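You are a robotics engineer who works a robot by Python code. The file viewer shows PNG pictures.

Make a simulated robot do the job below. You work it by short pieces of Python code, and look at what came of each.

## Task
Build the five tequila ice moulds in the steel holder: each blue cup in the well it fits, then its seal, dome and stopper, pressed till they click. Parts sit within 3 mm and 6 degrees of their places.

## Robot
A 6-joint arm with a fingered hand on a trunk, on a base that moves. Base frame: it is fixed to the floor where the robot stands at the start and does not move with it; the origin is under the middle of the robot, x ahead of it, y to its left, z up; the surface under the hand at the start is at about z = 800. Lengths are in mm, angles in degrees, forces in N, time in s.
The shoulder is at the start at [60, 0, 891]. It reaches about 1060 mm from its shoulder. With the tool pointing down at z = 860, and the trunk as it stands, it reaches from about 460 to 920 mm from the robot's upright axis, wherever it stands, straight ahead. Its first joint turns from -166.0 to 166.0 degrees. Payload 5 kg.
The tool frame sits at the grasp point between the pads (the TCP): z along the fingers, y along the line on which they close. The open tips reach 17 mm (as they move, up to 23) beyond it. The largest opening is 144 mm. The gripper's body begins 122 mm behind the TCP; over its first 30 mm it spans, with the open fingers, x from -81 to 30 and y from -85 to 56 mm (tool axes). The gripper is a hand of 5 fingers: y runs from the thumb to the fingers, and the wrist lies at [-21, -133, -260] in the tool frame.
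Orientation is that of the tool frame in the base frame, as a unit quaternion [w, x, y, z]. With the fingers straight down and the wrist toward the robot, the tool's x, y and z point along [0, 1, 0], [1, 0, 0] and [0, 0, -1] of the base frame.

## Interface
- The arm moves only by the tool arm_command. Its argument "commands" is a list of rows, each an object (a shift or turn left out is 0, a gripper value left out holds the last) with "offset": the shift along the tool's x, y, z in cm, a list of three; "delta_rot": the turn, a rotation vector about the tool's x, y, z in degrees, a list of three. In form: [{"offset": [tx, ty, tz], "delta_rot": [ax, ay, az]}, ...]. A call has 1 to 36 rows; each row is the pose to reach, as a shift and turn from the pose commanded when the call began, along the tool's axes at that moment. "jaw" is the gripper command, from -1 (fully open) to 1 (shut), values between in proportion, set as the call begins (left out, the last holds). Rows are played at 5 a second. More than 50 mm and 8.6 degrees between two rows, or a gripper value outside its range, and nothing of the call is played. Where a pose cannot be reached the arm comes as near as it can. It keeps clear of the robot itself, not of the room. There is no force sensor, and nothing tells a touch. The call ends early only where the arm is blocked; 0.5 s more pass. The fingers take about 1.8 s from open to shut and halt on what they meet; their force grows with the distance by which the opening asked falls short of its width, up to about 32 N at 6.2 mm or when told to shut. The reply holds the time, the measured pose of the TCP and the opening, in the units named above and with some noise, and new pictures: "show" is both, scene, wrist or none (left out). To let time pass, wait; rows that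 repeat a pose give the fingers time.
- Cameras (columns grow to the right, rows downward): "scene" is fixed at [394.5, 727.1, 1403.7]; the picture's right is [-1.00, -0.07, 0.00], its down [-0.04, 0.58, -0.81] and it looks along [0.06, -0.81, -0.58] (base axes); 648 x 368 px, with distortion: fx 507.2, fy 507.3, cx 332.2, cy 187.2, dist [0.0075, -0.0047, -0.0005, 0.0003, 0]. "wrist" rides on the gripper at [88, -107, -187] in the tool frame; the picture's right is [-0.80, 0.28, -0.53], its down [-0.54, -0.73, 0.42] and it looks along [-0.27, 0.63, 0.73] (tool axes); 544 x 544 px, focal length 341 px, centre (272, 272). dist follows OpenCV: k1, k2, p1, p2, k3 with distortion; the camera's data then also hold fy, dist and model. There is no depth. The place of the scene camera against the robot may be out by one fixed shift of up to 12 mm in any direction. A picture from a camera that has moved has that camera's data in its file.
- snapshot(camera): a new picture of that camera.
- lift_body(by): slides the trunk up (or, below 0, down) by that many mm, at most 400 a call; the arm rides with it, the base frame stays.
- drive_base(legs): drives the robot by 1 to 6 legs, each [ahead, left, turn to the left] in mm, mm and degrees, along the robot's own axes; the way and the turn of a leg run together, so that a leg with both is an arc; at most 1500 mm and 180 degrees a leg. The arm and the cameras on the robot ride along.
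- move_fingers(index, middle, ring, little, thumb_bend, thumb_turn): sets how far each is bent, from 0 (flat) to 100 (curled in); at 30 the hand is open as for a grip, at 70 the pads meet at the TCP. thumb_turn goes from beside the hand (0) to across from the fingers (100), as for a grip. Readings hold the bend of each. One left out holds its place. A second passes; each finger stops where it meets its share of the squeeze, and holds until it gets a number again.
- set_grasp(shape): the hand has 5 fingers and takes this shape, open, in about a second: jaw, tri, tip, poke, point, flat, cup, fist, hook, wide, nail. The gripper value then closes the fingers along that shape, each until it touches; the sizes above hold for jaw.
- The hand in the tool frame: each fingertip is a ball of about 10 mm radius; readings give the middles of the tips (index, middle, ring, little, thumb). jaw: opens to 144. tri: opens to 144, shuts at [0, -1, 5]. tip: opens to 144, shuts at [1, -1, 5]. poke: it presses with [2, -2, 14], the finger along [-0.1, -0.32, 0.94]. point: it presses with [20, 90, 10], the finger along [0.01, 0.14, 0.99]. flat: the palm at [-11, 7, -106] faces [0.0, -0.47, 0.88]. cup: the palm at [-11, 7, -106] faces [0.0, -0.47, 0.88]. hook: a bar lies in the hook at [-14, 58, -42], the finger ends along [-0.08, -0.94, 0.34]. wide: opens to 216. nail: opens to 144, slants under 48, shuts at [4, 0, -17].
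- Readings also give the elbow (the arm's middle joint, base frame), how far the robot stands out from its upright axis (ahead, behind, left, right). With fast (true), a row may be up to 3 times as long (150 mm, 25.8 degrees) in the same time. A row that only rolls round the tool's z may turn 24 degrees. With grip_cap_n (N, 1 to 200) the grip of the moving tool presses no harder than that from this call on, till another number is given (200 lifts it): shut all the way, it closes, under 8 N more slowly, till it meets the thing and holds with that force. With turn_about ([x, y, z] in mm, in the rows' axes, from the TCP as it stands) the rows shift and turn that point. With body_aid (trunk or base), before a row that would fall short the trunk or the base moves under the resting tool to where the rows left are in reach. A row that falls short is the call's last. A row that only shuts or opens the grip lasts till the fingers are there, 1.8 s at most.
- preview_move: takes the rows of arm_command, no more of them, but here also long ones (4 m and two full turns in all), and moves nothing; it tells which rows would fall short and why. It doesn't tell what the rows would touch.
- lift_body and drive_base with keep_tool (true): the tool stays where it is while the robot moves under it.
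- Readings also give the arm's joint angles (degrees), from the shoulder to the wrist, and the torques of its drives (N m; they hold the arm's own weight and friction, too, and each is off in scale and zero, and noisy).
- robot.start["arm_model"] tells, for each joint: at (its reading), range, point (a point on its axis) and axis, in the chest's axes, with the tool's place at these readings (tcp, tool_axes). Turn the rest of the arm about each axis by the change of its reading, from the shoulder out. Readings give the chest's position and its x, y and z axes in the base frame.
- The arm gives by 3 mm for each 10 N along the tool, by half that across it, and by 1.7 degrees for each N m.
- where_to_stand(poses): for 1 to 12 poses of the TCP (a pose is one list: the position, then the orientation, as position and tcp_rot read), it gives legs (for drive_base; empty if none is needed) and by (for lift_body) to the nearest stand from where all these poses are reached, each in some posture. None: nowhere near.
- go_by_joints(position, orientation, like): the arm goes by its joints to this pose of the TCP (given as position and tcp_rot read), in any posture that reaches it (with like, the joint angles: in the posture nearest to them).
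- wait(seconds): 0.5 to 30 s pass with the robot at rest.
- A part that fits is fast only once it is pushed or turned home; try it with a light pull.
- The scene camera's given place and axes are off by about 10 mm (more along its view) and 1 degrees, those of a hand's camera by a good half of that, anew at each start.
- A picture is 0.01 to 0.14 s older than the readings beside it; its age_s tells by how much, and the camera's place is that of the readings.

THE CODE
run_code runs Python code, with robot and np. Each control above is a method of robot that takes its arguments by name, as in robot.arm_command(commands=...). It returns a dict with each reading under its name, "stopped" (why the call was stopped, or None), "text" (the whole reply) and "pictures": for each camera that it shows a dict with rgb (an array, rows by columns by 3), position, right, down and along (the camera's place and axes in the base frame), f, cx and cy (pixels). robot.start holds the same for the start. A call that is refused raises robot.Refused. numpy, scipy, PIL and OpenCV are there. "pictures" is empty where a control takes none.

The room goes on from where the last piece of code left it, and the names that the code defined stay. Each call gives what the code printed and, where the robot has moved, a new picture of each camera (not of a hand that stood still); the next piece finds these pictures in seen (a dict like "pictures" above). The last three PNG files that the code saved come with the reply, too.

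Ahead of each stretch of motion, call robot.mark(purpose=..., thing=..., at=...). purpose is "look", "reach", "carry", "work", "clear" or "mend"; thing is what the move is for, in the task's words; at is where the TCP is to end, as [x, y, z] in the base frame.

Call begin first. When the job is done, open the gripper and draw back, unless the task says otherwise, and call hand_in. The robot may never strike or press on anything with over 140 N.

Request:
begin()

```text
The code runs in /workdir/runs/start0.
time_s: 0.0
position: [469.3, 265.5, 1061.7]
tcp_rot: [0.0, 0.707, 0.707, 0.0]
width: 143.8
shape: jaw
bend: [30.0, 30.0, 30.0, 30.0, 30.0, 97.0]
fingertips: [[9.2, 81.2, 4.2], [-16.8, 82.2, 6.6], [-38.9, 83.5, 0.3], [-60.4, 80.3, -25.8], [0.3, -83.0, 2.1]]
joint angles: [-41.4, -12.4, 0.0, 96.9, -48.3, 80.5, 22.2]
joint torques: [-1.9, -13.19, 0.58, -18.63, -1.72, -1.61, -0.24]
elbow: [33.0, -27.2, 1244.6]
trunk travel left (down, up): [-300.0, 290.0]
robot x, y, heading: [1.4, -0.1, -0.2]
stands out: [577.0, 319.0, 370.0, 319.0]
chest position: [-0.1, 0.8, 891.6]
chest axes: [[1.0, 0.0, -0.0003], [0.0, 1.0, -0.0009], [0.0003, 0.0009, 1.0]]
at 0 s; pictures: scene, wrist
```

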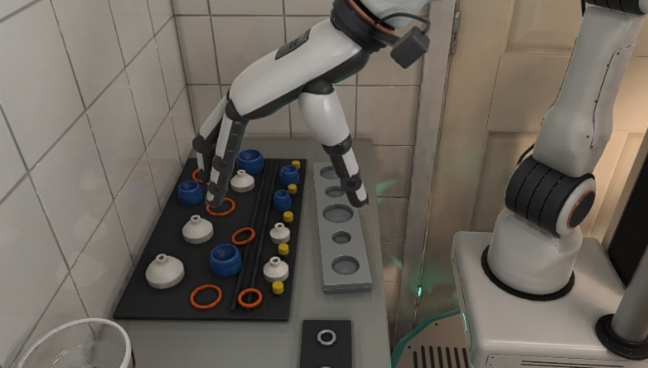

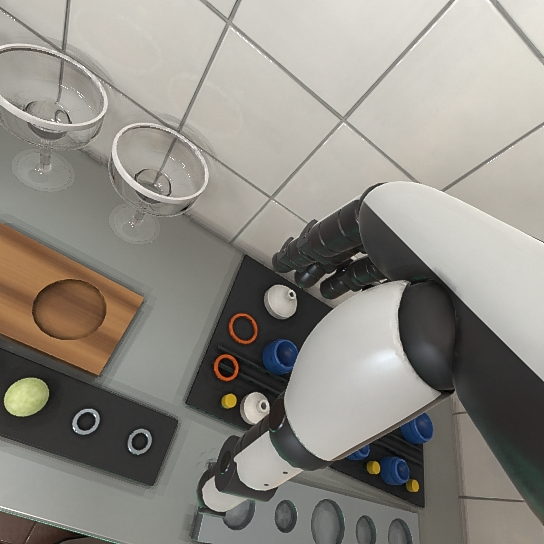

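```python
import numpy as np, cv2, json
from PIL import Image
s=robot.start
for k,v in s.items():
    if k not in('pictures',): print(k, v)
for c,p in s['pictures'].items():
    print(c,{k:v for k,v in p.items() if k!='rgb'})
im=s['pictures']['scene']['rgb']
Image.fromarray(im[130:368,100:400]).resize((1500,1190),Image.LANCZOS).save('a.png')
im=s['pictures']['wrist']['rgb']
Image.fromarray(im[230:544,160:474]).resize((1256,1256),Image.LANCZOS).save('b.png')
```

```text
stopped None
text time_s: 0.0
position: [469.3, 265.5, 1061.7]
tcp_rot: [0.0, 0.707, 0.707, 0.0]
width: 143.8
shape: jaw
bend: [30.0, 30.0, 30.0, 30.0, 30.0, 97.0]
fingertips: [[9.2, 81.2, 4.2], [-16.8, 82.2, 6.6], [-38.9, 83.5, 0.3], [-60.4, 80.3, -25.8], [0.3, -83.0, 2.1]]
joint angles: [-41.4, -12.4, 0.0, 96.9, -48.3, 80.5, 22.2]
joint torques: [-1.9, -13.19, 0.58, -18.63, -1.72, -1.61, -0.24]
elbow: [33.0, -27.2, 1244.6]
trunk travel left (down, up): [-300.0, 290.0]
robot x, y, heading: [1.4, -0.1, -0.2]
stands out: [577.0, 319.0, 370.0, 319.0]
chest position: [-0.1, 0.8, 891.6]
chest axes: [[1.0, 0.0, -0.0003], [0.0, 1.0, -0.0009], [0.0003, 0.0009, 1.0]]
time_s 0.0
position [469.3, 265.5, 1061.7]
tcp_rot [0.0, 0.707, 0.707, 0.0]
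width 143.8
shape jaw
bend [30.0, 30.0, 30.0, 30.0, 30.0, 97.0]
fingertips [[9.2, 81.2, 4.2], [-16.8, 82.2, 6.6], [-38.9, 83.5, 0.3], [-60.4, 80.3, -25.8], [0.3, -83.0, 2.1]]
joint angles [-41.4, -12.4, 0.0, 96.9, -48.3, 80.5, 22.2]
joint torques [-1.9, -13.19, 0.58, -18.63, -1.72, -1.61, -0.24]
elbow [33.0, -27.2, 1244.6]
trunk travel left (down, up) [-300.0, 290.0]
robot x, y, heading [1.4, -0.1, -0.2]
stands out [577.0, 319.0, 370.0, 319.0]
chest position [-0.1, 0.8, 891.6]
chest axes [[1.0, 0.0, -0.0003], [0.0, 1.0, -0.0009], [0.0003, 0.0009, 1.0]]
arm_model {'at': [-41.36, -12.36, 0.0, 96.94, -48.33, 80.48, 22.24], 'range': [[-164.0, 164.0], [-84.0, 118.0], [0.0, 0.0], [2.0, 147.0], [-164.0, 164.0], [-164.0, 164.0], [-172.0, 172.0]], 'point': [[59.8, -0.7, -171.4], [59.7, -0.8, 0.3], [42.6, -15.9, 103.9], [31.5, -25.9, 354.1], [126.8, 58.0, 405.6], [335.2, 241.5, 432.2], [377.4, 241.5, 376.3]], 'axis': [[0.0003, 0.0009, -1.0], [-0.6608, 0.7505, 0.0005], [0.0, 0.0, 0.0], [-0.6608, 0.7505, 0.0005], [0.7471, 0.6578, 0.0954], [0.0393, 0.8021, -0.5959], [0.602, 0.0009, -0.7985]], 'slides': [False, False, False, False, False, False, False], 'tcp': [468.6, 263.0, 172.1], 'tool_axes': [[-0.0001, 1.0, 0.001], [1.0, 0.0001, 0.0002], [0.0002, 0.001, -1.0]]}
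scene {'position': array([ 394.5,  727.1, 1403.7]), 'right': array([-0.9974, -0.0724,  0.    ]), 'down': array([-0.042 ,  0.5781, -0.8149]), 'along': array([ 0.059 , -0.8127, -0.5796]), 'f': 507.2, 'cx': 332.2, 'cy': 187.2, 'fy': 507.3, 'dist': array([ 0.0075, -0.0047, -0.0005,  0.0003,  0.    ]), 'model': 'radial', 'age_s': 0.105}
wrist {'position': array([ 361.6,  352.6, 1247.4]), 'right': array([ 0.2836, -0.7964,  0.5341]), 'down': array([-0.7258, -0.5423, -0.4233]), 'along': array([ 0.6267, -0.2677, -0.7319]), 'f': 341.2, 'cx': 272.0, 'cy': 272.0, 'age_s': 0.033}
at 0 s; pictures: a.png, b.png
```

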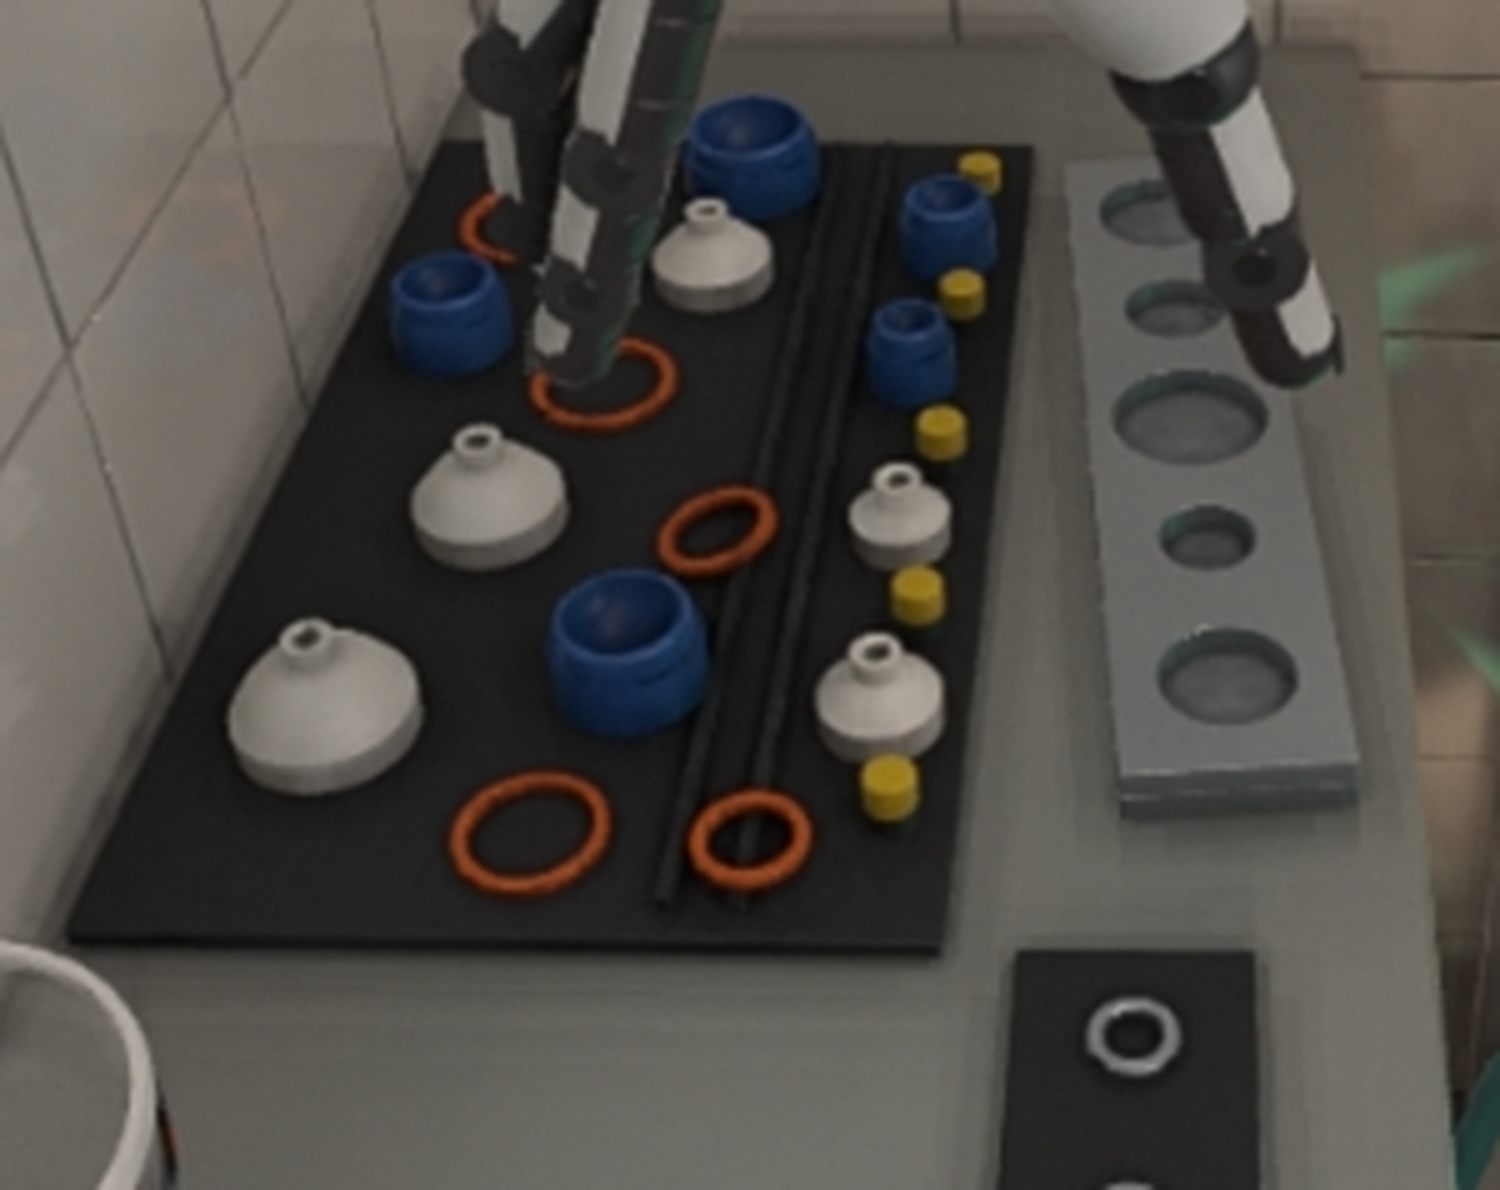

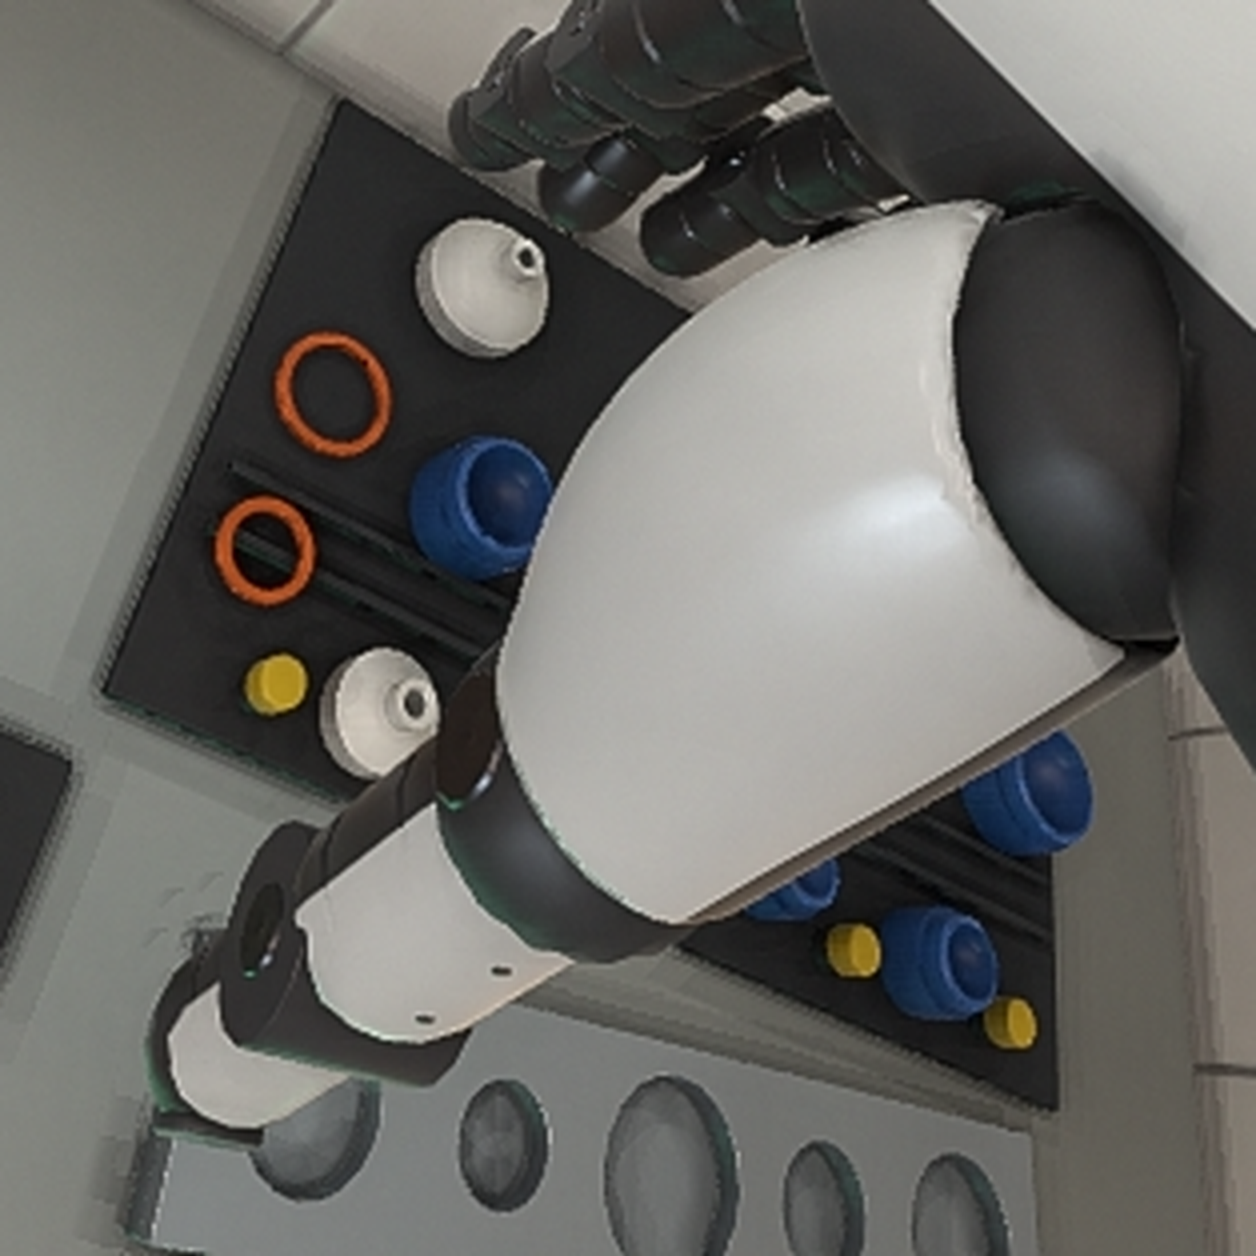

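```python
import os, pickle
from scipy.spatial.transform import Rotation as Rot
from scipy.optimize import least_squares
np.set_printoptions(precision=2, suppress=True, linewidth=160)
def camR(p):
    M=np.array([p['right'],p['down'],p['along']],float)
    U,S,Vt=np.linalg.svd(M); return U@Vt
def proj(p,X):
    X=np.atleast_2d(np.array(X,float)); c=(X-p['position'])@camR(p).T
    x=c[:,0]/c[:,2]; y=c[:,1]/c[:,2]
    if 'dist' in p:
        k1,k2,p1,p2,k3=p['dist']; r2=x*x+y*y; f=1+k1*r2+k2*r2**2+k3*r2**3
        x,y=x*f+2*p1*x*y+p2*(r2+2*x*x), y*f+p1*(r2+2*y*y)+2*p2*x*y
    return np.stack([p['f']*x+p['cx'],p.get('fy',p['f'])*y+p['cy']],1)
def ray(p,uv):
    uv=np.atleast_2d(np.array(uv,float))
    K=np.array([[p['f'],0,p['cx']],[0,p.get('fy',p['f']),p['cy']],[0,0,1]])
    xy=cv2.undistortPoints(uv[:,None,:],K,np.array(p.get('dist',np.zeros(5)),float))[:,0]
    d=np.c_[xy,np.ones(len(xy))]@camR(p); return d/np.linalg.norm(d,axis=1)[:,None]
def onz(p,uv,z):
    d=ray(p,uv); t=(z-p['position'][2])/d[:,2]; return p['position']+d*t[:,None]
def tri(obs):
    A=np.zeros((3,3));b=np.zeros(3)
    for p,uv in obs:
        d=ray(p,uv)[0]; M=np.eye(3)-np.outer(d,d); A+=M; b+=M@p['position']
    X=np.linalg.solve(A,b)
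    return X,[np.linalg.norm(np.cross(X-p['position'],ray(p,uv)[0])) for p,uv in obs]
def avg(cam,n=8):
    ps=[robot.snapshot(camera=cam)['pictures'][cam] for i in range(n)]
    p=dict(ps[-1]); p['rgb']=np.mean([q['rgb'].astype(float) for q in ps],0)
    p['position']=np.mean([q['position'] for q in ps],0)
    for k in('right','down','along'): p[k]=np.mean([q[k] for q in ps],0)
    return p
S0=avg('scene'); W0=avg('wrist')
r=robot.snapshot(camera='wrist'); print(r['text'])
def sa(x,y): return (100+(x+.5)/5-.5,130+(y+.5)/5-.5)
def wb(x,y): return (160+(x+.5)/4-.5,230+(y+.5)/4-.5)
pairs={'matNL':((70,933),(343,98)),'matNR':((940,947),(104,690)),'matFR':((1033,147),(1057,1107)),'ringA':((530,833),(333,395)),'ringB':((750,839),(265,551)),
'domeA':((306,635),(528,258)),'domeB':((876,651),(414,704)),'stop1':((889,775),(283,683)),'cupA':((628,612),(507,495)),'well2':((1207,537),(504,1145)),'well3':((1190,416),(672,1175)),'holdFL':((1066,163),(1030,1132)),'cupF':((946,193),(965,968))}
for k,(a,b) in pairs.items():
    print(k,*tri([(S0,sa(*a)),(W0,wb(*b))]))
def crop(p,x0,y0,x1,y1,sc,name,gain=1.0):
    im=np.clip(np.asarray(p['rgb'],float)*gain,0,255)[y0:y1,x0:x1].astype(np.float32)
    im=cv2.resize(im,None,fx=sc,fy=sc,interpolation=cv2.INTER_CUBIC)
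    Image.fromarray(np.clip(im,0,255).astype(np.uint8)).save(name)
crop(S0,130,140,320,320,8,'a.png',1.5)
crop(W0,190,270,310,440,8,'b.png',1.3)
crop(W0,320,400,440,544,8,'c.png',1.3)
```

```text
taken
matNL [755.56 243.28 796.85] [np.float64(6.879372599286563), np.float64(6.879372599286564)]
matNR [489.58 233.04 803.97] [np.float64(7.906116305639459), np.float64(7.906116305639524)]
matFR [ 520.06 -248.76  778.5 ] [np.float64(6.856937510445747), np.float64(6.856937510445824)]
ringA [625.65 196.14 799.4 ] [np.float64(8.031733418820304), np.float64(8.031733418820282)]
ringB [553.1  201.79 809.68] [np.float64(8.10611862806678), np.float64(8.106118628066676)]
domeA [708.13 150.48 834.64] [np.float64(7.282319254581238), np.float64(7.282319254581082)]
domeB [522.72 139.79 832.02] [np.float64(8.133143545126938), np.float64(8.133143545126984)]
stop1 [511.89 183.23 822.05] [np.float64(8.124459827162838), np.float64(8.12445982716283)]
cupA [608.69 127.16 830.89] [np.float64(7.07437373067225), np.float64(7.074373730672152)]
well2 [419.74  61.73 821.62] [np.float64(8.05392730584942), np.float64(8.053927305849468)]
well3 [430.64  -5.51 820.98] [np.float64(7.504410418803227), np.float64(7.504410418803089)]
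holdFL [ 500.17 -208.85  796.6 ] [np.float64(6.737606470210814), np.float64(6.737606470210924)]
cupF [ 541.69 -145.71  817.7 ] [np.float64(9.353836481855762), np.float64(9.353836481855842)]
at 0 s; pictures: a.png, b.png, c.png
```

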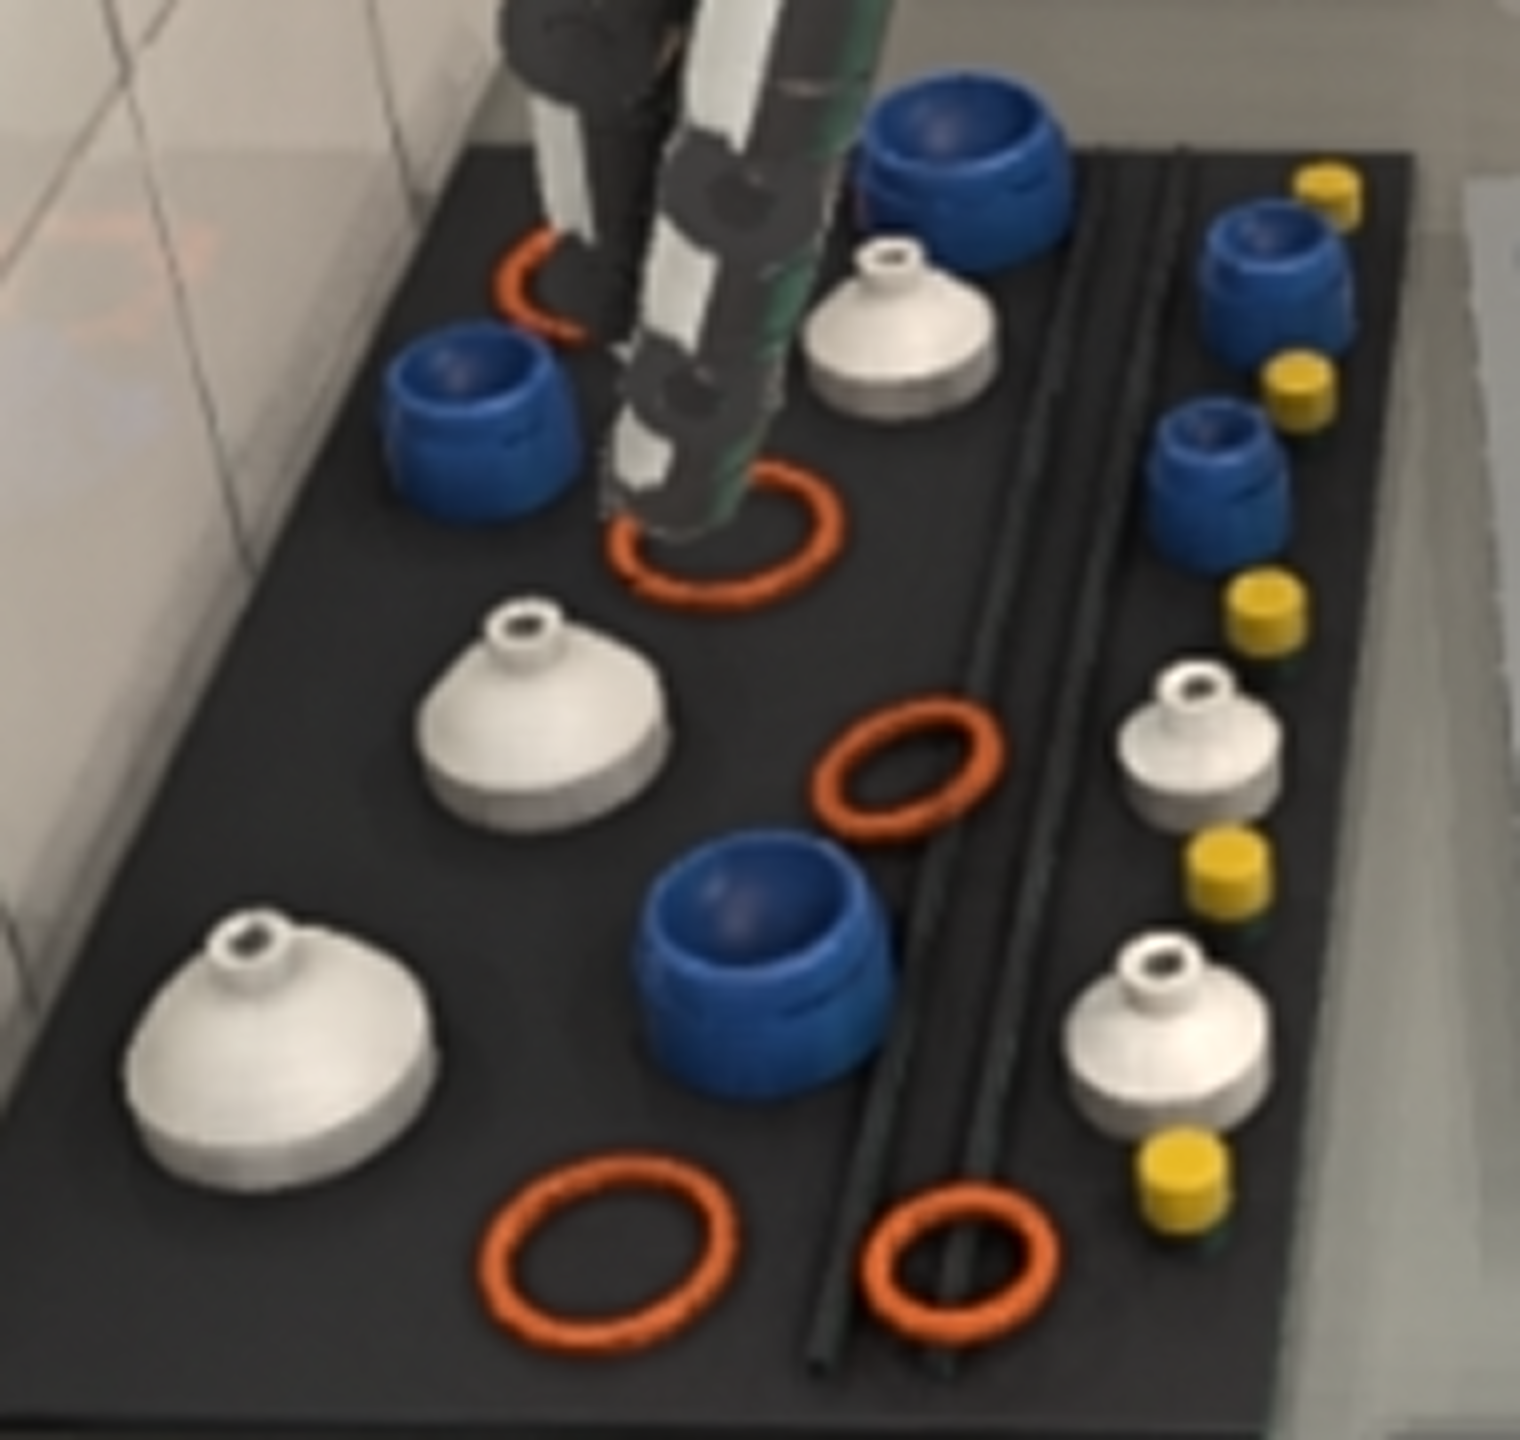

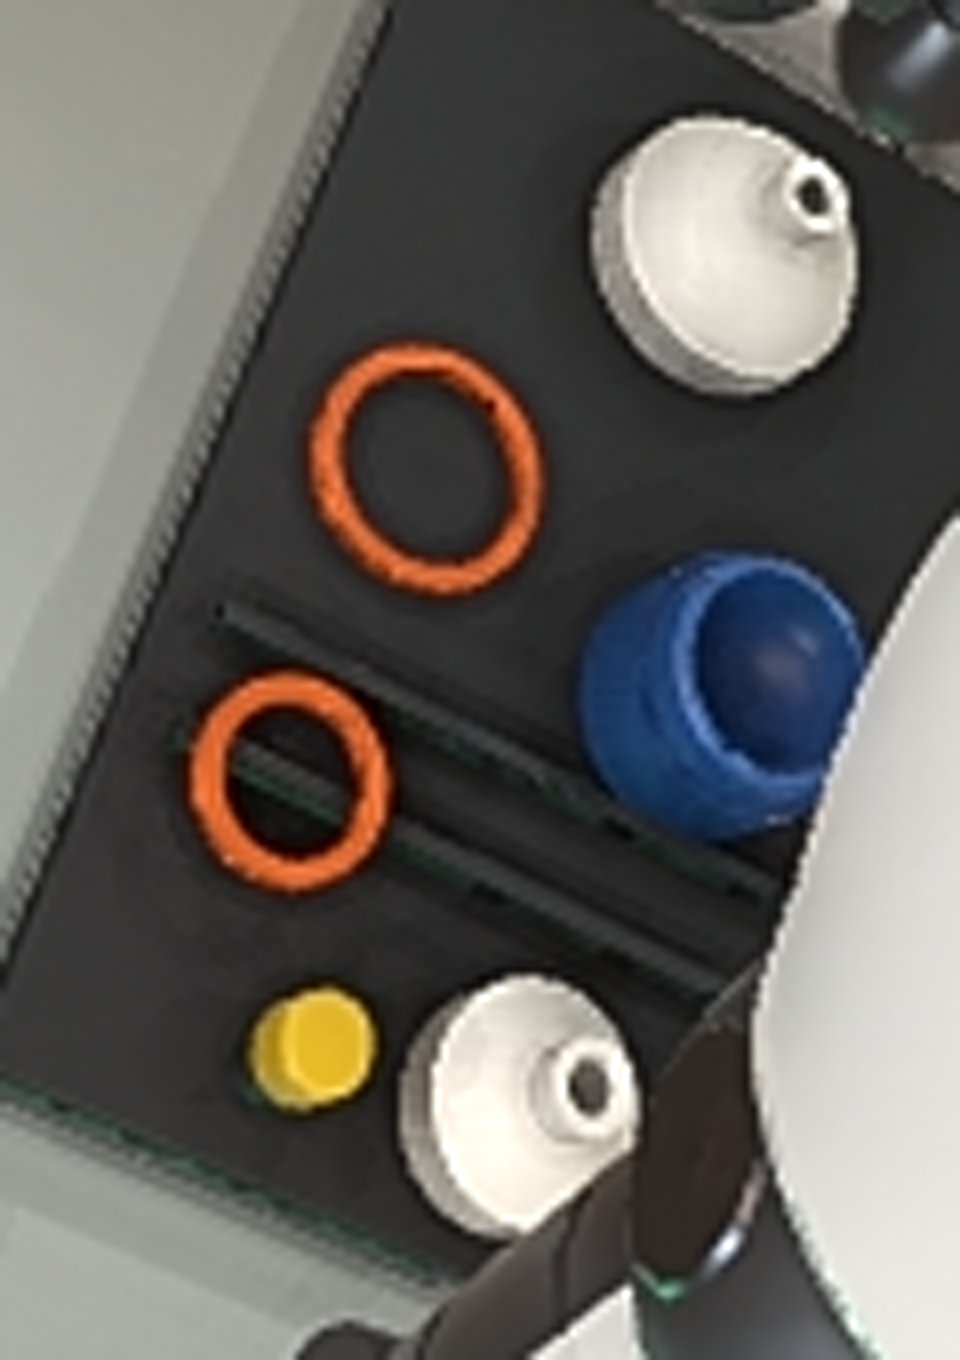

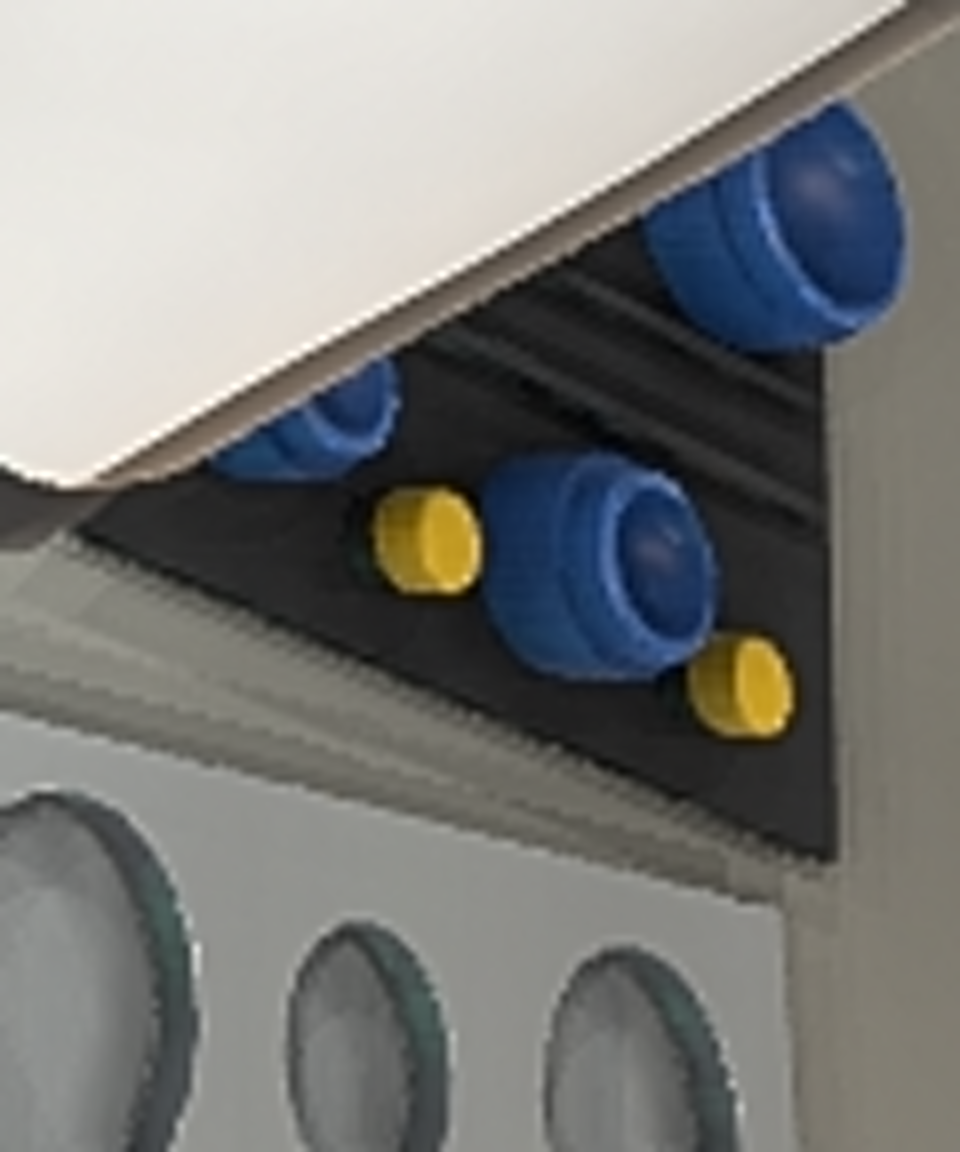

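```python
def corr(p,x):
    q=dict(p); R=camR(p); R2=Rot.from_rotvec(np.radians(x[3:6])).as_matrix()@R
    q['position']=p['position']+R.T@x[:3]; q['right'],q['down'],q['along']=R2; return q
keys=list(pairs)
X0=np.array([tri([(S0,sa(*pairs[k][0])),(W0,wb(*pairs[k][1]))])[0] for k in keys])
def res(v):
    s=corr(S0,v[:6]); w=corr(W0,v[6:12]); X=v[12:].reshape(-1,3); r=[]
    r+=list(((proj(s,X)-np.array([sa(*pairs[k][0]) for k in keys]))/0.5).ravel())
    r+=list(((proj(w,X)-np.array([wb(*pairs[k][1]) for k in keys]))/0.5).ravel())
    r+=list(v[:3]/10)+list(v[3:6]/0.8)+list(v[6:9]/4)+list(v[9:12]/0.5)
    z={k:X[i,2] for i,k in enumerate(keys)}
    r+=[(z['matNL']-z['matNR'])/.3,(z['matFR']-z['matNR'])/.3,(z['well2']-z['well3'])/.3,(z['well2']-z['holdFL'])/.3,(z['matNR']-804)/5]
    return np.array(r)
o=least_squares(res,np.r_[np.zeros(12),X0.ravel()],loss='soft_l1')
print(o.x[:12],o.cost); print(o.fun[:52])
for k,X in zip(keys,o.x[12:].reshape(-1,3)): print(k,X)
Sc=corr(S0,o.x[:6]); Wc=corr(W0,o.x[6:12])
def topview(p,z,x0=350,x1=820,y0=-300,y1=350,sc=2,gain=1.4):
    xs=np.arange(x1,x0,-1/sc); ys=np.arange(y1,y0,-1/sc)
    XX,YY=np.meshgrid(xs,ys,indexing='ij')
    uv=proj(p,np.c_[XX.ravel(),YY.ravel(),np.full(XX.size,z)]).reshape(*XX.shape,2).astype(np.float32)
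    im=cv2.remap(np.asarray(p['rgb'],np.float32),uv[...,0],uv[...,1],cv2.INTER_CUBIC)
    im=np.ascontiguousarray(np.clip(im*gain,0,255).astype(np.uint8))
    for x in range(int(np.ceil(x0/50)*50),x1,50):
        cv2.line(im,(0,int((x1-x)*sc)),(im.shape[1],int((x1-x)*sc)),(0,160,0),1); cv2.putText(im,str(x),(2,int((x1-x)*sc)-2),0,.45,(0,255,0))
    for y in range(int(np.ceil(y0/50)*50),y1,50):
        cv2.line(im,(int((y1-y)*sc),0),(int((y1-y)*sc),im.shape[0]),(0,160,0),1); cv2.putText(im,str(y),(int((y1-y)*sc)+2,12),0,.45,(0,255,0))
    return im
Image.fromarray(topview(Sc,804)).save('a.png');Image.fromarray(topview(Wc,804)).save('b.png')
qd=[0,.7071,.7071,0]
for P in ([420,130,840],[430,0,840],[450,-160,840],[710,150,815],[720,-150,815]):
    print(P,robot.where_to_stand(poses=[P+qd])['text'])
```

```text
[13.14  5.53  1.06 -0.03 -0.08 -0.02  1.02 -1.23  0.25  0.06  0.   -0.1 ] 6.513670234928101
[-0.29 -0.35 -0.24 -0.04 -0.24 -0.43  0.32  0.25  0.2   0.12  0.16  0.19  0.28  0.16  0.18  0.09 -0.48 -0.41  0.31 -0.16 -0.79  0.15 -0.59 -0.64  2.28  1.92
 -0.44  0.31 -0.08  0.17 -0.3   0.16  0.29 -0.27  0.14 -0.15  0.2  -0.15  0.17 -0.19  0.1  -0.12 -0.43  0.37 -0.03 -0.18 -0.04  0.39 -0.47  0.35  1.13 -0.82]
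matNL [741.97 247.58 803.82]
matNR [482.61 234.68 803.82]
matFR [ 505.4  -209.75  803.82]
ringA [614.91 201.07 805.47]
ringB [544.39 205.49 813.28]
domeA [693.31 158.58 843.82]
domeB [514.06 144.74 836.  ]
stop1 [504.02 186.42 824.16]
cupA [596.75 135.42 839.35]
well2 [412.96  61.07 818.  ]
well3 [424.04  -5.59 818.01]
holdFL [ 487.42 -176.1   818.  ]
cupF [ 526.76 -118.1   835.72]
[420, 130, 840] legs: [[-75.0, 0.0, 0.0]]
by: 0.0
[430, 0, 840] legs: [[-75.0, 0.0, 0.0]]
by: 0.0
[450, -160, 840] legs: []
by: 0.0
[710, 150, 815] legs: []
by: 0.0
[720, -150, 815] legs: []
by: 0.0
at 0 s; pictures: scene, wrist, a.png, b.png
```

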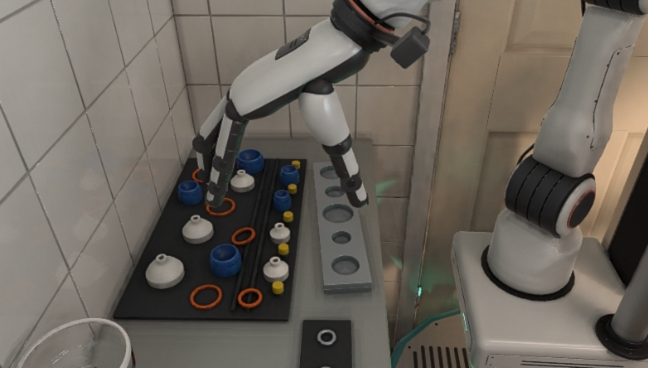

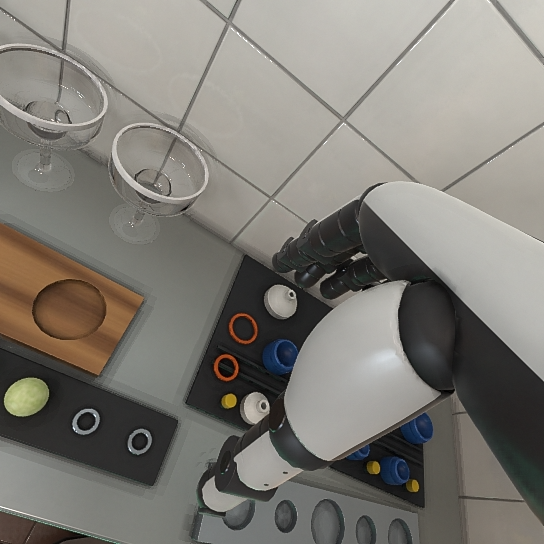

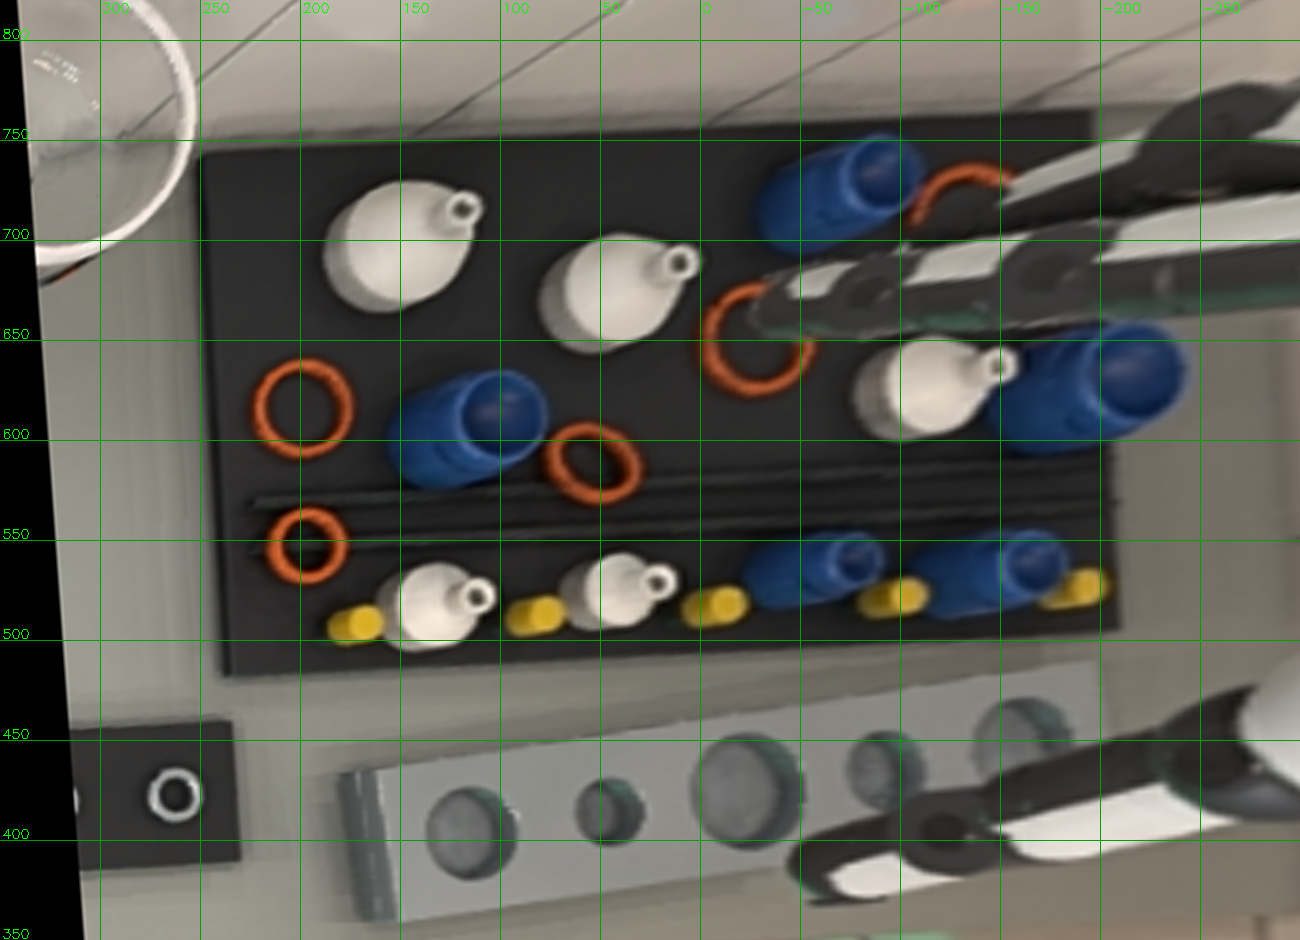

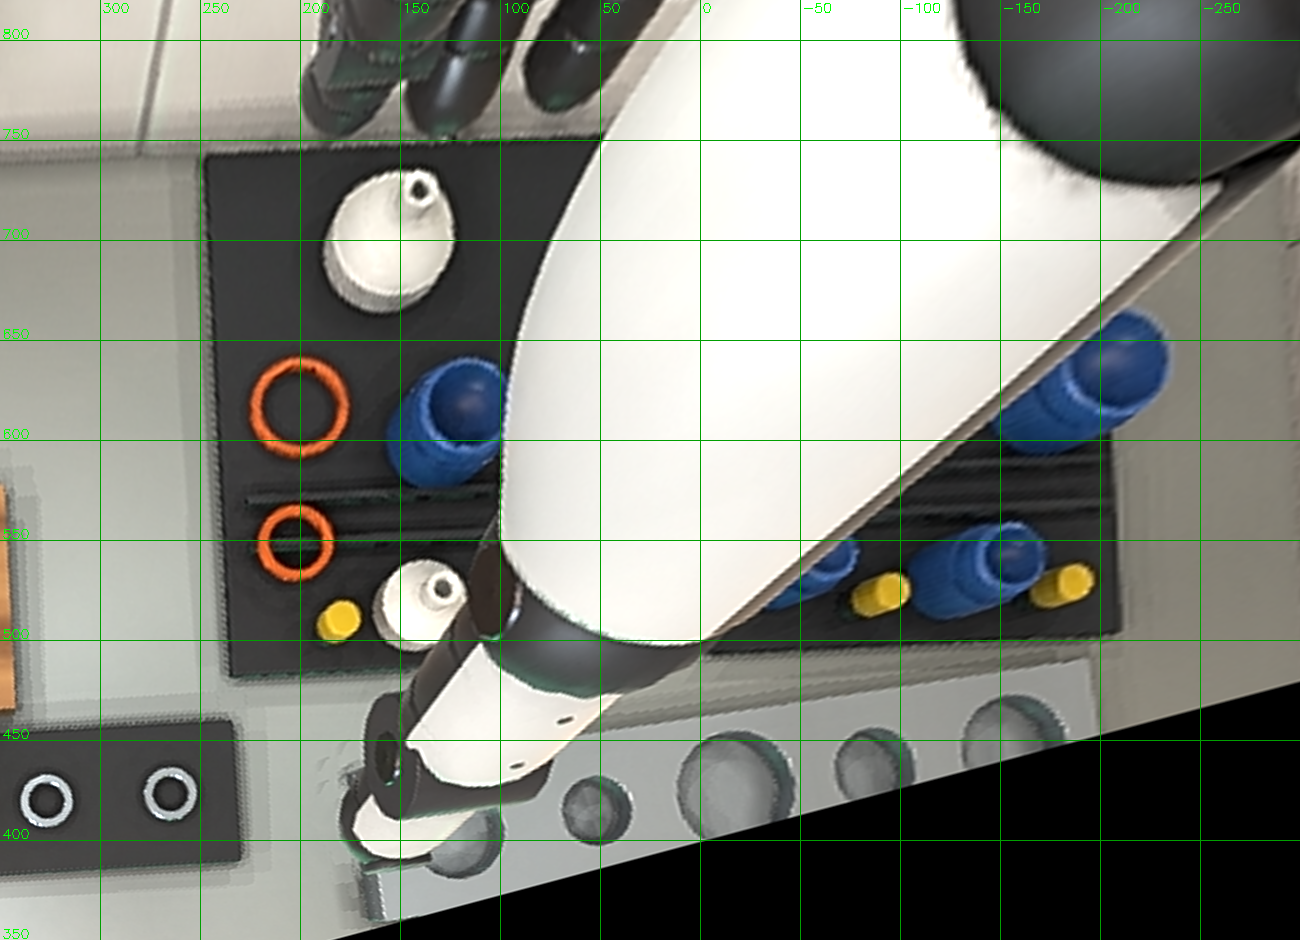

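```python
ps=[robot.snapshot(camera='wrist') for i in range(10)]
print([k for k in ps[0]])
print(np.array([np.r_[q['pictures']['wrist']['position'],q['pictures']['wrist']['along']*100] for q in ps]))
print(np.std([q['pictures']['wrist']['rgb'][100:200,300:400].astype(float) for q in ps],0).mean())
AM=robot.start['arm_model']
J_at=np.array(AM['at']);J_pt=np.array(AM['point']);J_ax=np.array(AM['axis']);J_rg=np.array(AM['range'])
T0=np.eye(4);T0[:3,:3]=Rot.from_matrix(np.array(AM['tool_axes']).T).as_matrix();T0[:3,3]=AM['tcp']
act=[0,1,3,4,5,6]
def fk(q6,chest=(0,0,891.6),allj=False):
    T=np.eye(4); pts=[]
    for q,i in zip(q6,act):
        pts.append(T[:3,:3]@J_pt[i]+T[:3,3]+chest)
        R=Rot.from_rotvec(J_ax[i]/np.linalg.norm(J_ax[i])*np.radians(q-J_at[i])).as_matrix()
        M=np.eye(4);M[:3,:3]=R;M[:3,3]=J_pt[i]-R@J_pt[i];T=T@M
    T=T@T0;T[:3,3]+=chest
    return (T,np.array(pts)) if allj else T
def ik(P,R,q0,chest):
    def f(q):
        T=fk(q,chest);return np.r_[T[:3,3]-P,np.degrees(Rot.from_matrix(T[:3,:3]@R.T).as_rotvec())*5]
    o=least_squares(f,np.clip(q0,J_rg[act,0]+.1,J_rg[act,1]-.1),bounds=(J_rg[act,0],J_rg[act,1]),max_nfev=60)
    return o.x,np.linalg.norm(o.fun)
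Rd=np.array([[0,1,0],[1,0,0],[0,0,-1.]]).T
def ori(yaw=0,ty=0,tx=0):
    # yaw about vertical; ty = turn about tool y (closing axis); tx = turn about tool x
    return Rot.from_euler('z',yaw,degrees=True).as_matrix()@Rd@Rot.from_euler('y',ty,degrees=True).as_matrix()@Rot.from_euler('x',tx,degrees=True).as_matrix()
def quat(R):
    q=Rot.from_matrix(R).as_quat();return [q[3],q[0],q[1],q[2]]
def Rq(q): return Rot.from_quat([q[1],q[2],q[3],q[0]]).as_matrix()
q0=J_at[act]
for bx in(-80,-130):
  for P in([402,128,835],[445,-140,835],[712,-50,825],[693,158,815]):
    for yaw,ty in((0,0),(45,0),(-45,0),(90,0),(-90,0),(90,-30),(-90,30),(60,-30),(-60,30)):
        q,e=ik(np.array(P),ori(yaw,ty),q0,np.array([bx,0,891.6]))
        print(bx,P,yaw,ty,q.round(0),round(e,1),ori(yaw,ty)[:,2] if P[0]==402 and bx==-80 else '')
```

```text
['stopped', 'text', 'taken', 'pictures']
[[ 361.6   352.6  1247.4    62.67  -26.77  -73.19]
 [ 361.6   352.6  1247.4    62.67  -26.77  -73.19]
 [ 361.6   352.6  1247.4    62.67  -26.77  -73.19]
 [ 361.6   352.6  1247.4    62.67  -26.77  -73.19]
 [ 361.6   352.6  1247.4    62.67  -26.77  -73.19]
 [ 361.6   352.6  1247.4    62.67  -26.77  -73.19]
 [ 361.6   352.6  1247.4    62.67  -26.77  -73.19]
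 [ 361.6   352.6  1247.4    62.67  -26.77  -73.19]
 [ 361.6   352.6  1247.4    62.67  -26.77  -73.19]
 [ 361.6   352.6  1247.4    62.67  -26.77  -73.19]]
9.248063304917757
-80 [402, 128, 835] 0 0 [-20. -19. 135. -33.  36.  28.] 0.0 [ 0.  0. -1.]
-80 [402, 128, 835] 45 0 [ -3. -13. 130.  26.  47. -79.] 0.0 [ 0.  0. -1.]
-80 [402, 128, 835] -45 0 [-34.  -7. 125. -62.  73.  79.] 0.0 [ 0.  0. -1.]
-80 [402, 128, 835] 90 0 [   1.    3.  113.   16.   82. -131.] 0.0 [ 0.  0. -1.]
-80 [402, 128, 835] -90 0 [-33.   9. 107. -64. 106.  97.] 0.0 [ 0.  0. -1.]
-80 [402, 128, 835] 90 -30 [   1.  -17.  137.   42.   55. -151.] 0.0 [ 0.5  -0.   -0.87]
-80 [402, 128, 835] -90 30 [-44.  -3. 128. -73.  88. 140.] 0.0 [ 0.5   0.   -0.87]
-80 [402, 128, 835] 60 -30 [-15. -25. 143.  22.  21. -83.] 0.0 [ 0.43 -0.25 -0.87]
-80 [402, 128, 835] -60 30 [-37. -20. 142. -73.  58. 128.] 0.0 [ 0.43  0.25 -0.87]
-80 [445, -140, 835] 0 0 [ 26.  -9. 126.  20.  37. -56.] 0.0 
-80 [445, -140, 835] 45 0 [  33.    6.  110.   21.   73. -118.] 0.0 
-80 [445, -140, 835] -45 0 [ 10. -10. 127. -47.  43.  48.] 0.0 
-80 [445, -140, 835] 90 0 [  29.   21.   91.   -3.  108. -160.] 0.0 
-80 [445, -140, 835] -90 0 [  1.   3. 113. -64.  81.  83.] 0.0 
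-80 [445, -140, 835] 90 -30 [  33.    4.  114.   22.   82. -172.] 33.4 
-80 [445, -140, 835] -90 30 [  1. -14. 137. -73.  51. 127.] 0.0 
-80 [445, -140, 835] 60 -30 [  33.   -8.  129.   42.   56. -154.] 0.0 
-80 [445, -140, 835] -60 30 [ 20. -19. 142. -27.  14.  68.] 0.0 
-80 [712, -50, 825] 0 0 [  7.  28.  81.  -3.  40. -21.] 0.0 
-80 [712, -50, 825] 45 0 [ 14.  41.  61.  15.  73. -92.] 0.0 
-80 [712, -50, 825] -45 0 [ -3.  32.  75. -51.  60.  49.] 0.0 
-80 [712, -50, 825] 90 0 [  14.   69.   12.   -9.  128. -142.] 22.6 
-80 [712, -50, 825] -90 0 [ -7.  52.  42. -72. 110.  62.] 0.0 
-80 [712, -50, 825] 90 -30 [  16.   37.   71. -109.  -77.   66.] 0.0 
-80 [712, -50, 825] -90 30 [ -8.  29.  87. -71.  64. 120.] 0.0 
-80 [712, -50, 825] 60 -30 [  11.   26.   88. -121.  -42.   78.] 0.0 
-80 [712, -50, 825] -60 30 [  1.  21.  99. -56.  29. 101.] 0.0 
-80 [693, 158, 815] 0 0 [-13.  28.  83. -25.  39.  13.] 0.0 
-80 [693, 158, 815] 45 0 [ -4.  35.  73.  17.  55. -72.] 0.0 
-80 [693, 158, 815] -45 0 [-22.  37.  69. -59.  74.  60.] 0.0 
-80 [693, 158, 815] 90 0 [  -2.   60.   31.    3.  108. -123.] 0.0 
-80 [693, 158, 815] -90 0 [-23.  70.  12. -92. 142.  48.] 3.8 
-80 [693, 158, 815] 90 -30 [  -2.   30.   84. -114.  -56.   68.] 0.0 
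-80 [693, 158, 815] -90 30 [-27.  37.  76. -74.  83. 123.] 0.0 
-80 [693, 158, 815] 60 -30 [-10.  23.  94.  27.  25. -93.] 0.0 
-80 [693, 158, 815] -60 30 [-21.  24.  96. -68.  47. 117.] 0.0 
-130 [402, 128, 835] 0 0 [-18. -11. 128. -31.  34.  25.] 0.0 
-130 [402, 128, 835] 45 0 [ -3.  -5. 122.  26.  47. -79.] 0.0 
-130 [402, 128, 835] -45 0 [-30.  -1. 118. -62.  70.  76.] 0.0 
-130 [402, 128, 835] 90 0 [   1.   11.  104.   15.   84. -130.] 0.0 
-130 [402, 128, 835] -90 0 [-30.  15.  98. -65. 106.  94.] 0.0 
-130 [402, 128, 835] 90 -30 [   1.   -8.  129.   43.   54. -152.] 0.0 
-130 [402, 128, 835] -90 30 [-39.   2. 121. -74.  84. 138.] 0.0 
-130 [402, 128, 835] 60 -30 [-13. -16. 136.  30.  20. -92.] 0.0 
-130 [402, 128, 835] -60 30 [-32. -12. 136. -73.  53. 128.] 0.0 
-130 [445, -140, 835] 0 0 [ 23.  -1. 118.  18.  36. -51.] 0.0 
-130 [445, -140, 835] 45 0 [  30.   12.  102.   21.   72. -114.] 0.0 
-130 [445, -140, 835] -45 0 [  8.  -2. 119. -48.  44.  49.] 0.0 
-130 [445, -140, 835] 90 0 [  27.   28.   80.   -3.  110. -158.] 0.0 
-130 [445, -140, 835] -90 0 [  1.  11. 104. -64.  83.  81.] 0.0 
-130 [445, -140, 835] 90 -30 [  32.   10.  106.   24.   82. -172.] 22.6 
-130 [445, -140, 835] -90 30 [  1.  -5. 130. -73.  51. 127.] 0.0 
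-130 [445, -140, 835] 60 -30 [  29.   -1.  122.   43.   53. -151.] 0.0 
-130 [445, -140, 835] -60 30 [ 17. -11. 135. -38.  14.  80.] 0.0 
-130 [712, -50, 825] 0 0 [  6.  37.  67.  -6.  45. -21.] 0.0 
-130 [712, -50, 825] 45 0 [ 13.  54.  39.  10.  81. -88.] 0.0 
-130 [712, -50, 825] -45 0 [ -3.  42.  60. -50.  66.  43.] 0.0 
-130 [712, -50, 825] 90 0 [  13.   70.   12.   -3.  120. -138.] 56.3 
-130 [712, -50, 825] -90 0 [ -6.  69.  12. -80. 122.  48.] 15.3 
-130 [712, -50, 825] 90 -30 [  15.   47.   55. -109.  -81.   74.] 0.0 
-130 [712, -50, 825] -90 30 [ -8.  37.  75. -69.  67. 114.] 0.0 
-130 [712, -50, 825] 60 -30 [  10.   34.   76.   32.   45. -119.] 0.0 
-130 [712, -50, 825] -60 30 [  1.  28.  88. -51.  32.  94.] 0.0 
-130 [693, 158, 815] 0 0 [-12.  36.  70. -24.  44.   8.] 0.0 
-130 [693, 158, 815] 45 0 [ -4.  45.  57.  13.  62. -70.] 0.0 
-130 [693, 158, 815] -45 0 [-20.  47.  53. -59.  80.  53.] 0.0 
-130 [693, 158, 815] 90 0 [  -2.   70.   12.    1.  112. -121.] 27.1 
-130 [693, 158, 815] -90 0 [-22.  70.  12. -84. 132.  56.] 35.8 
-130 [693, 158, 815] 90 -30 [  -2.   39.   70. -115.  -60.   74.] 0.0 
-130 [693, 158, 815] -90 30 [-25.  45.  62. -74.  86. 116.] 0.0 
-130 [693, 158, 815] 60 -30 [ -9.  31.  82.  23.  29. -91.] 0.0 
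-130 [693, 158, 815] -60 30 [-19.  31.  85. -65.  48. 111.] 0.0
at 0 s; pictures: none, as the robot has not moved
```

```python
robot.mark(purpose='reach',thing='blue cup',at=[597,135,832])
r=robot.drive_base(legs=[[-90,0,0]]); print(r['text'])
S1=avg('scene'); W1=avg('wrist'); rW1=r
r=robot.set_grasp(shape='tip'); print(r['text'])
S2=avg('scene'); W2=avg('wrist'); rW2=r
for p in (S2,W1,W2): print({k:v for k,v in p.items() if k!='rgb'})
crop(S2,180,0,480,260,5,'a.png',1.3)
crop(W2,0,0,544,544,2.5,'b.png',1.0)
```

```text
time_s: 1.2
position: [382.6, 266.4, 1061.9]
tcp_rot: [0.001, 0.707, 0.707, 0.0]
width: 143.7
shape: jaw
bend: [30.0, 30.0, 30.0, 30.0, 30.0, 97.0]
fingertips: [[9.2, 81.2, 4.2], [-16.8, 82.2, 6.6], [-38.9, 83.5, 0.3], [-61.0, 79.9, -27.8], [0.3, -83.0, 2.1]]
joint angles: [-41.4, -12.3, 0.0, 96.9, -48.4, 80.5, 22.3]
joint torques: [-1.18, -12.46, 0.14, -18.56, -1.65, -1.43, -0.29]
elbow: [-55.0, -24.6, 1242.6]
trunk travel left (down, up): [-300.0, 290.0]
robot x, y, heading: [-89.4, -0.6, 0.2]
stands out: [578.0, 319.0, 370.0, 319.0]
chest position: [-88.0, 1.1, 889.7]
chest axes: [[1.0, 0.0, -0.0007], [0.0, 1.0, -0.0009], [0.0007, 0.0009, 1.0]]
time_s: 2.1
position: [380.7, 264.1, 1062.0]
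tcp_rot: [0.001, 0.708, 0.706, 0.0]
width: 140.1
shape: tip
bend: [32.0, 90.0, 93.0, 93.0, 31.0, 97.0]
fingertips: [[0.8, 75.5, 5.7], [-13.5, -5.0, -60.2], [-37.4, -10.4, -75.1], [-51.8, -12.2, -79.8], [0.3, -83.0, 2.1]]
joint angles: [-41.4, -12.3, 0.0, 96.9, -48.5, 80.6, 22.3]
joint torques: [-1.57, -12.99, 0.8, -17.58, -1.55, -1.43, -0.19]
elbow: [-55.0, -24.6, 1242.6]
trunk travel left (down, up): [-300.0, 290.0]
robot x, y, heading: [-89.8, -0.6, 0.2]
stands out: [559.0, 319.0, 371.0, 319.0]
chest position: [-87.4, 1.0, 890.7]
chest axes: [[1.0, 0.0, -0.0003], [0.0, 1.0, -0.0009], [0.0003, 0.0009, 1.0]]
{'position': array([ 394.5,  727.1, 1403.7]), 'right': array([-1.  , -0.07,  0.  ]), 'down': array([-0.04,  0.58, -0.81]), 'along': array([ 0.06, -0.81, -0.58]), 'f': 507.2, 'cx': 332.2, 'cy': 187.2, 'fy': 507.3, 'dist': array([ 0.01, -0.  , -0.  ,  0.  ,  0.  ]), 'model': 'radial', 'age_s': 0.064}
{'position': array([ 273.1,  354.9, 1247.7]), 'right': array([ 0.28, -0.79,  0.54]), 'down': array([-0.73, -0.54, -0.42]), 'along': array([ 0.63, -0.27, -0.73]), 'f': 341.2, 'cx': 272.0, 'cy': 272.0, 'age_s': 0.028}
{'position': array([ 272.4,  353.1, 1248.8]), 'right': array([ 0.28, -0.8 ,  0.54]), 'down': array([-0.73, -0.54, -0.42]), 'along': array([ 0.63, -0.27, -0.73]), 'f': 341.2, 'cx': 272.0, 'cy': 272.0, 'age_s': 0.025}
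at 2 s; pictures: scene, wrist, a.png, b.png
```

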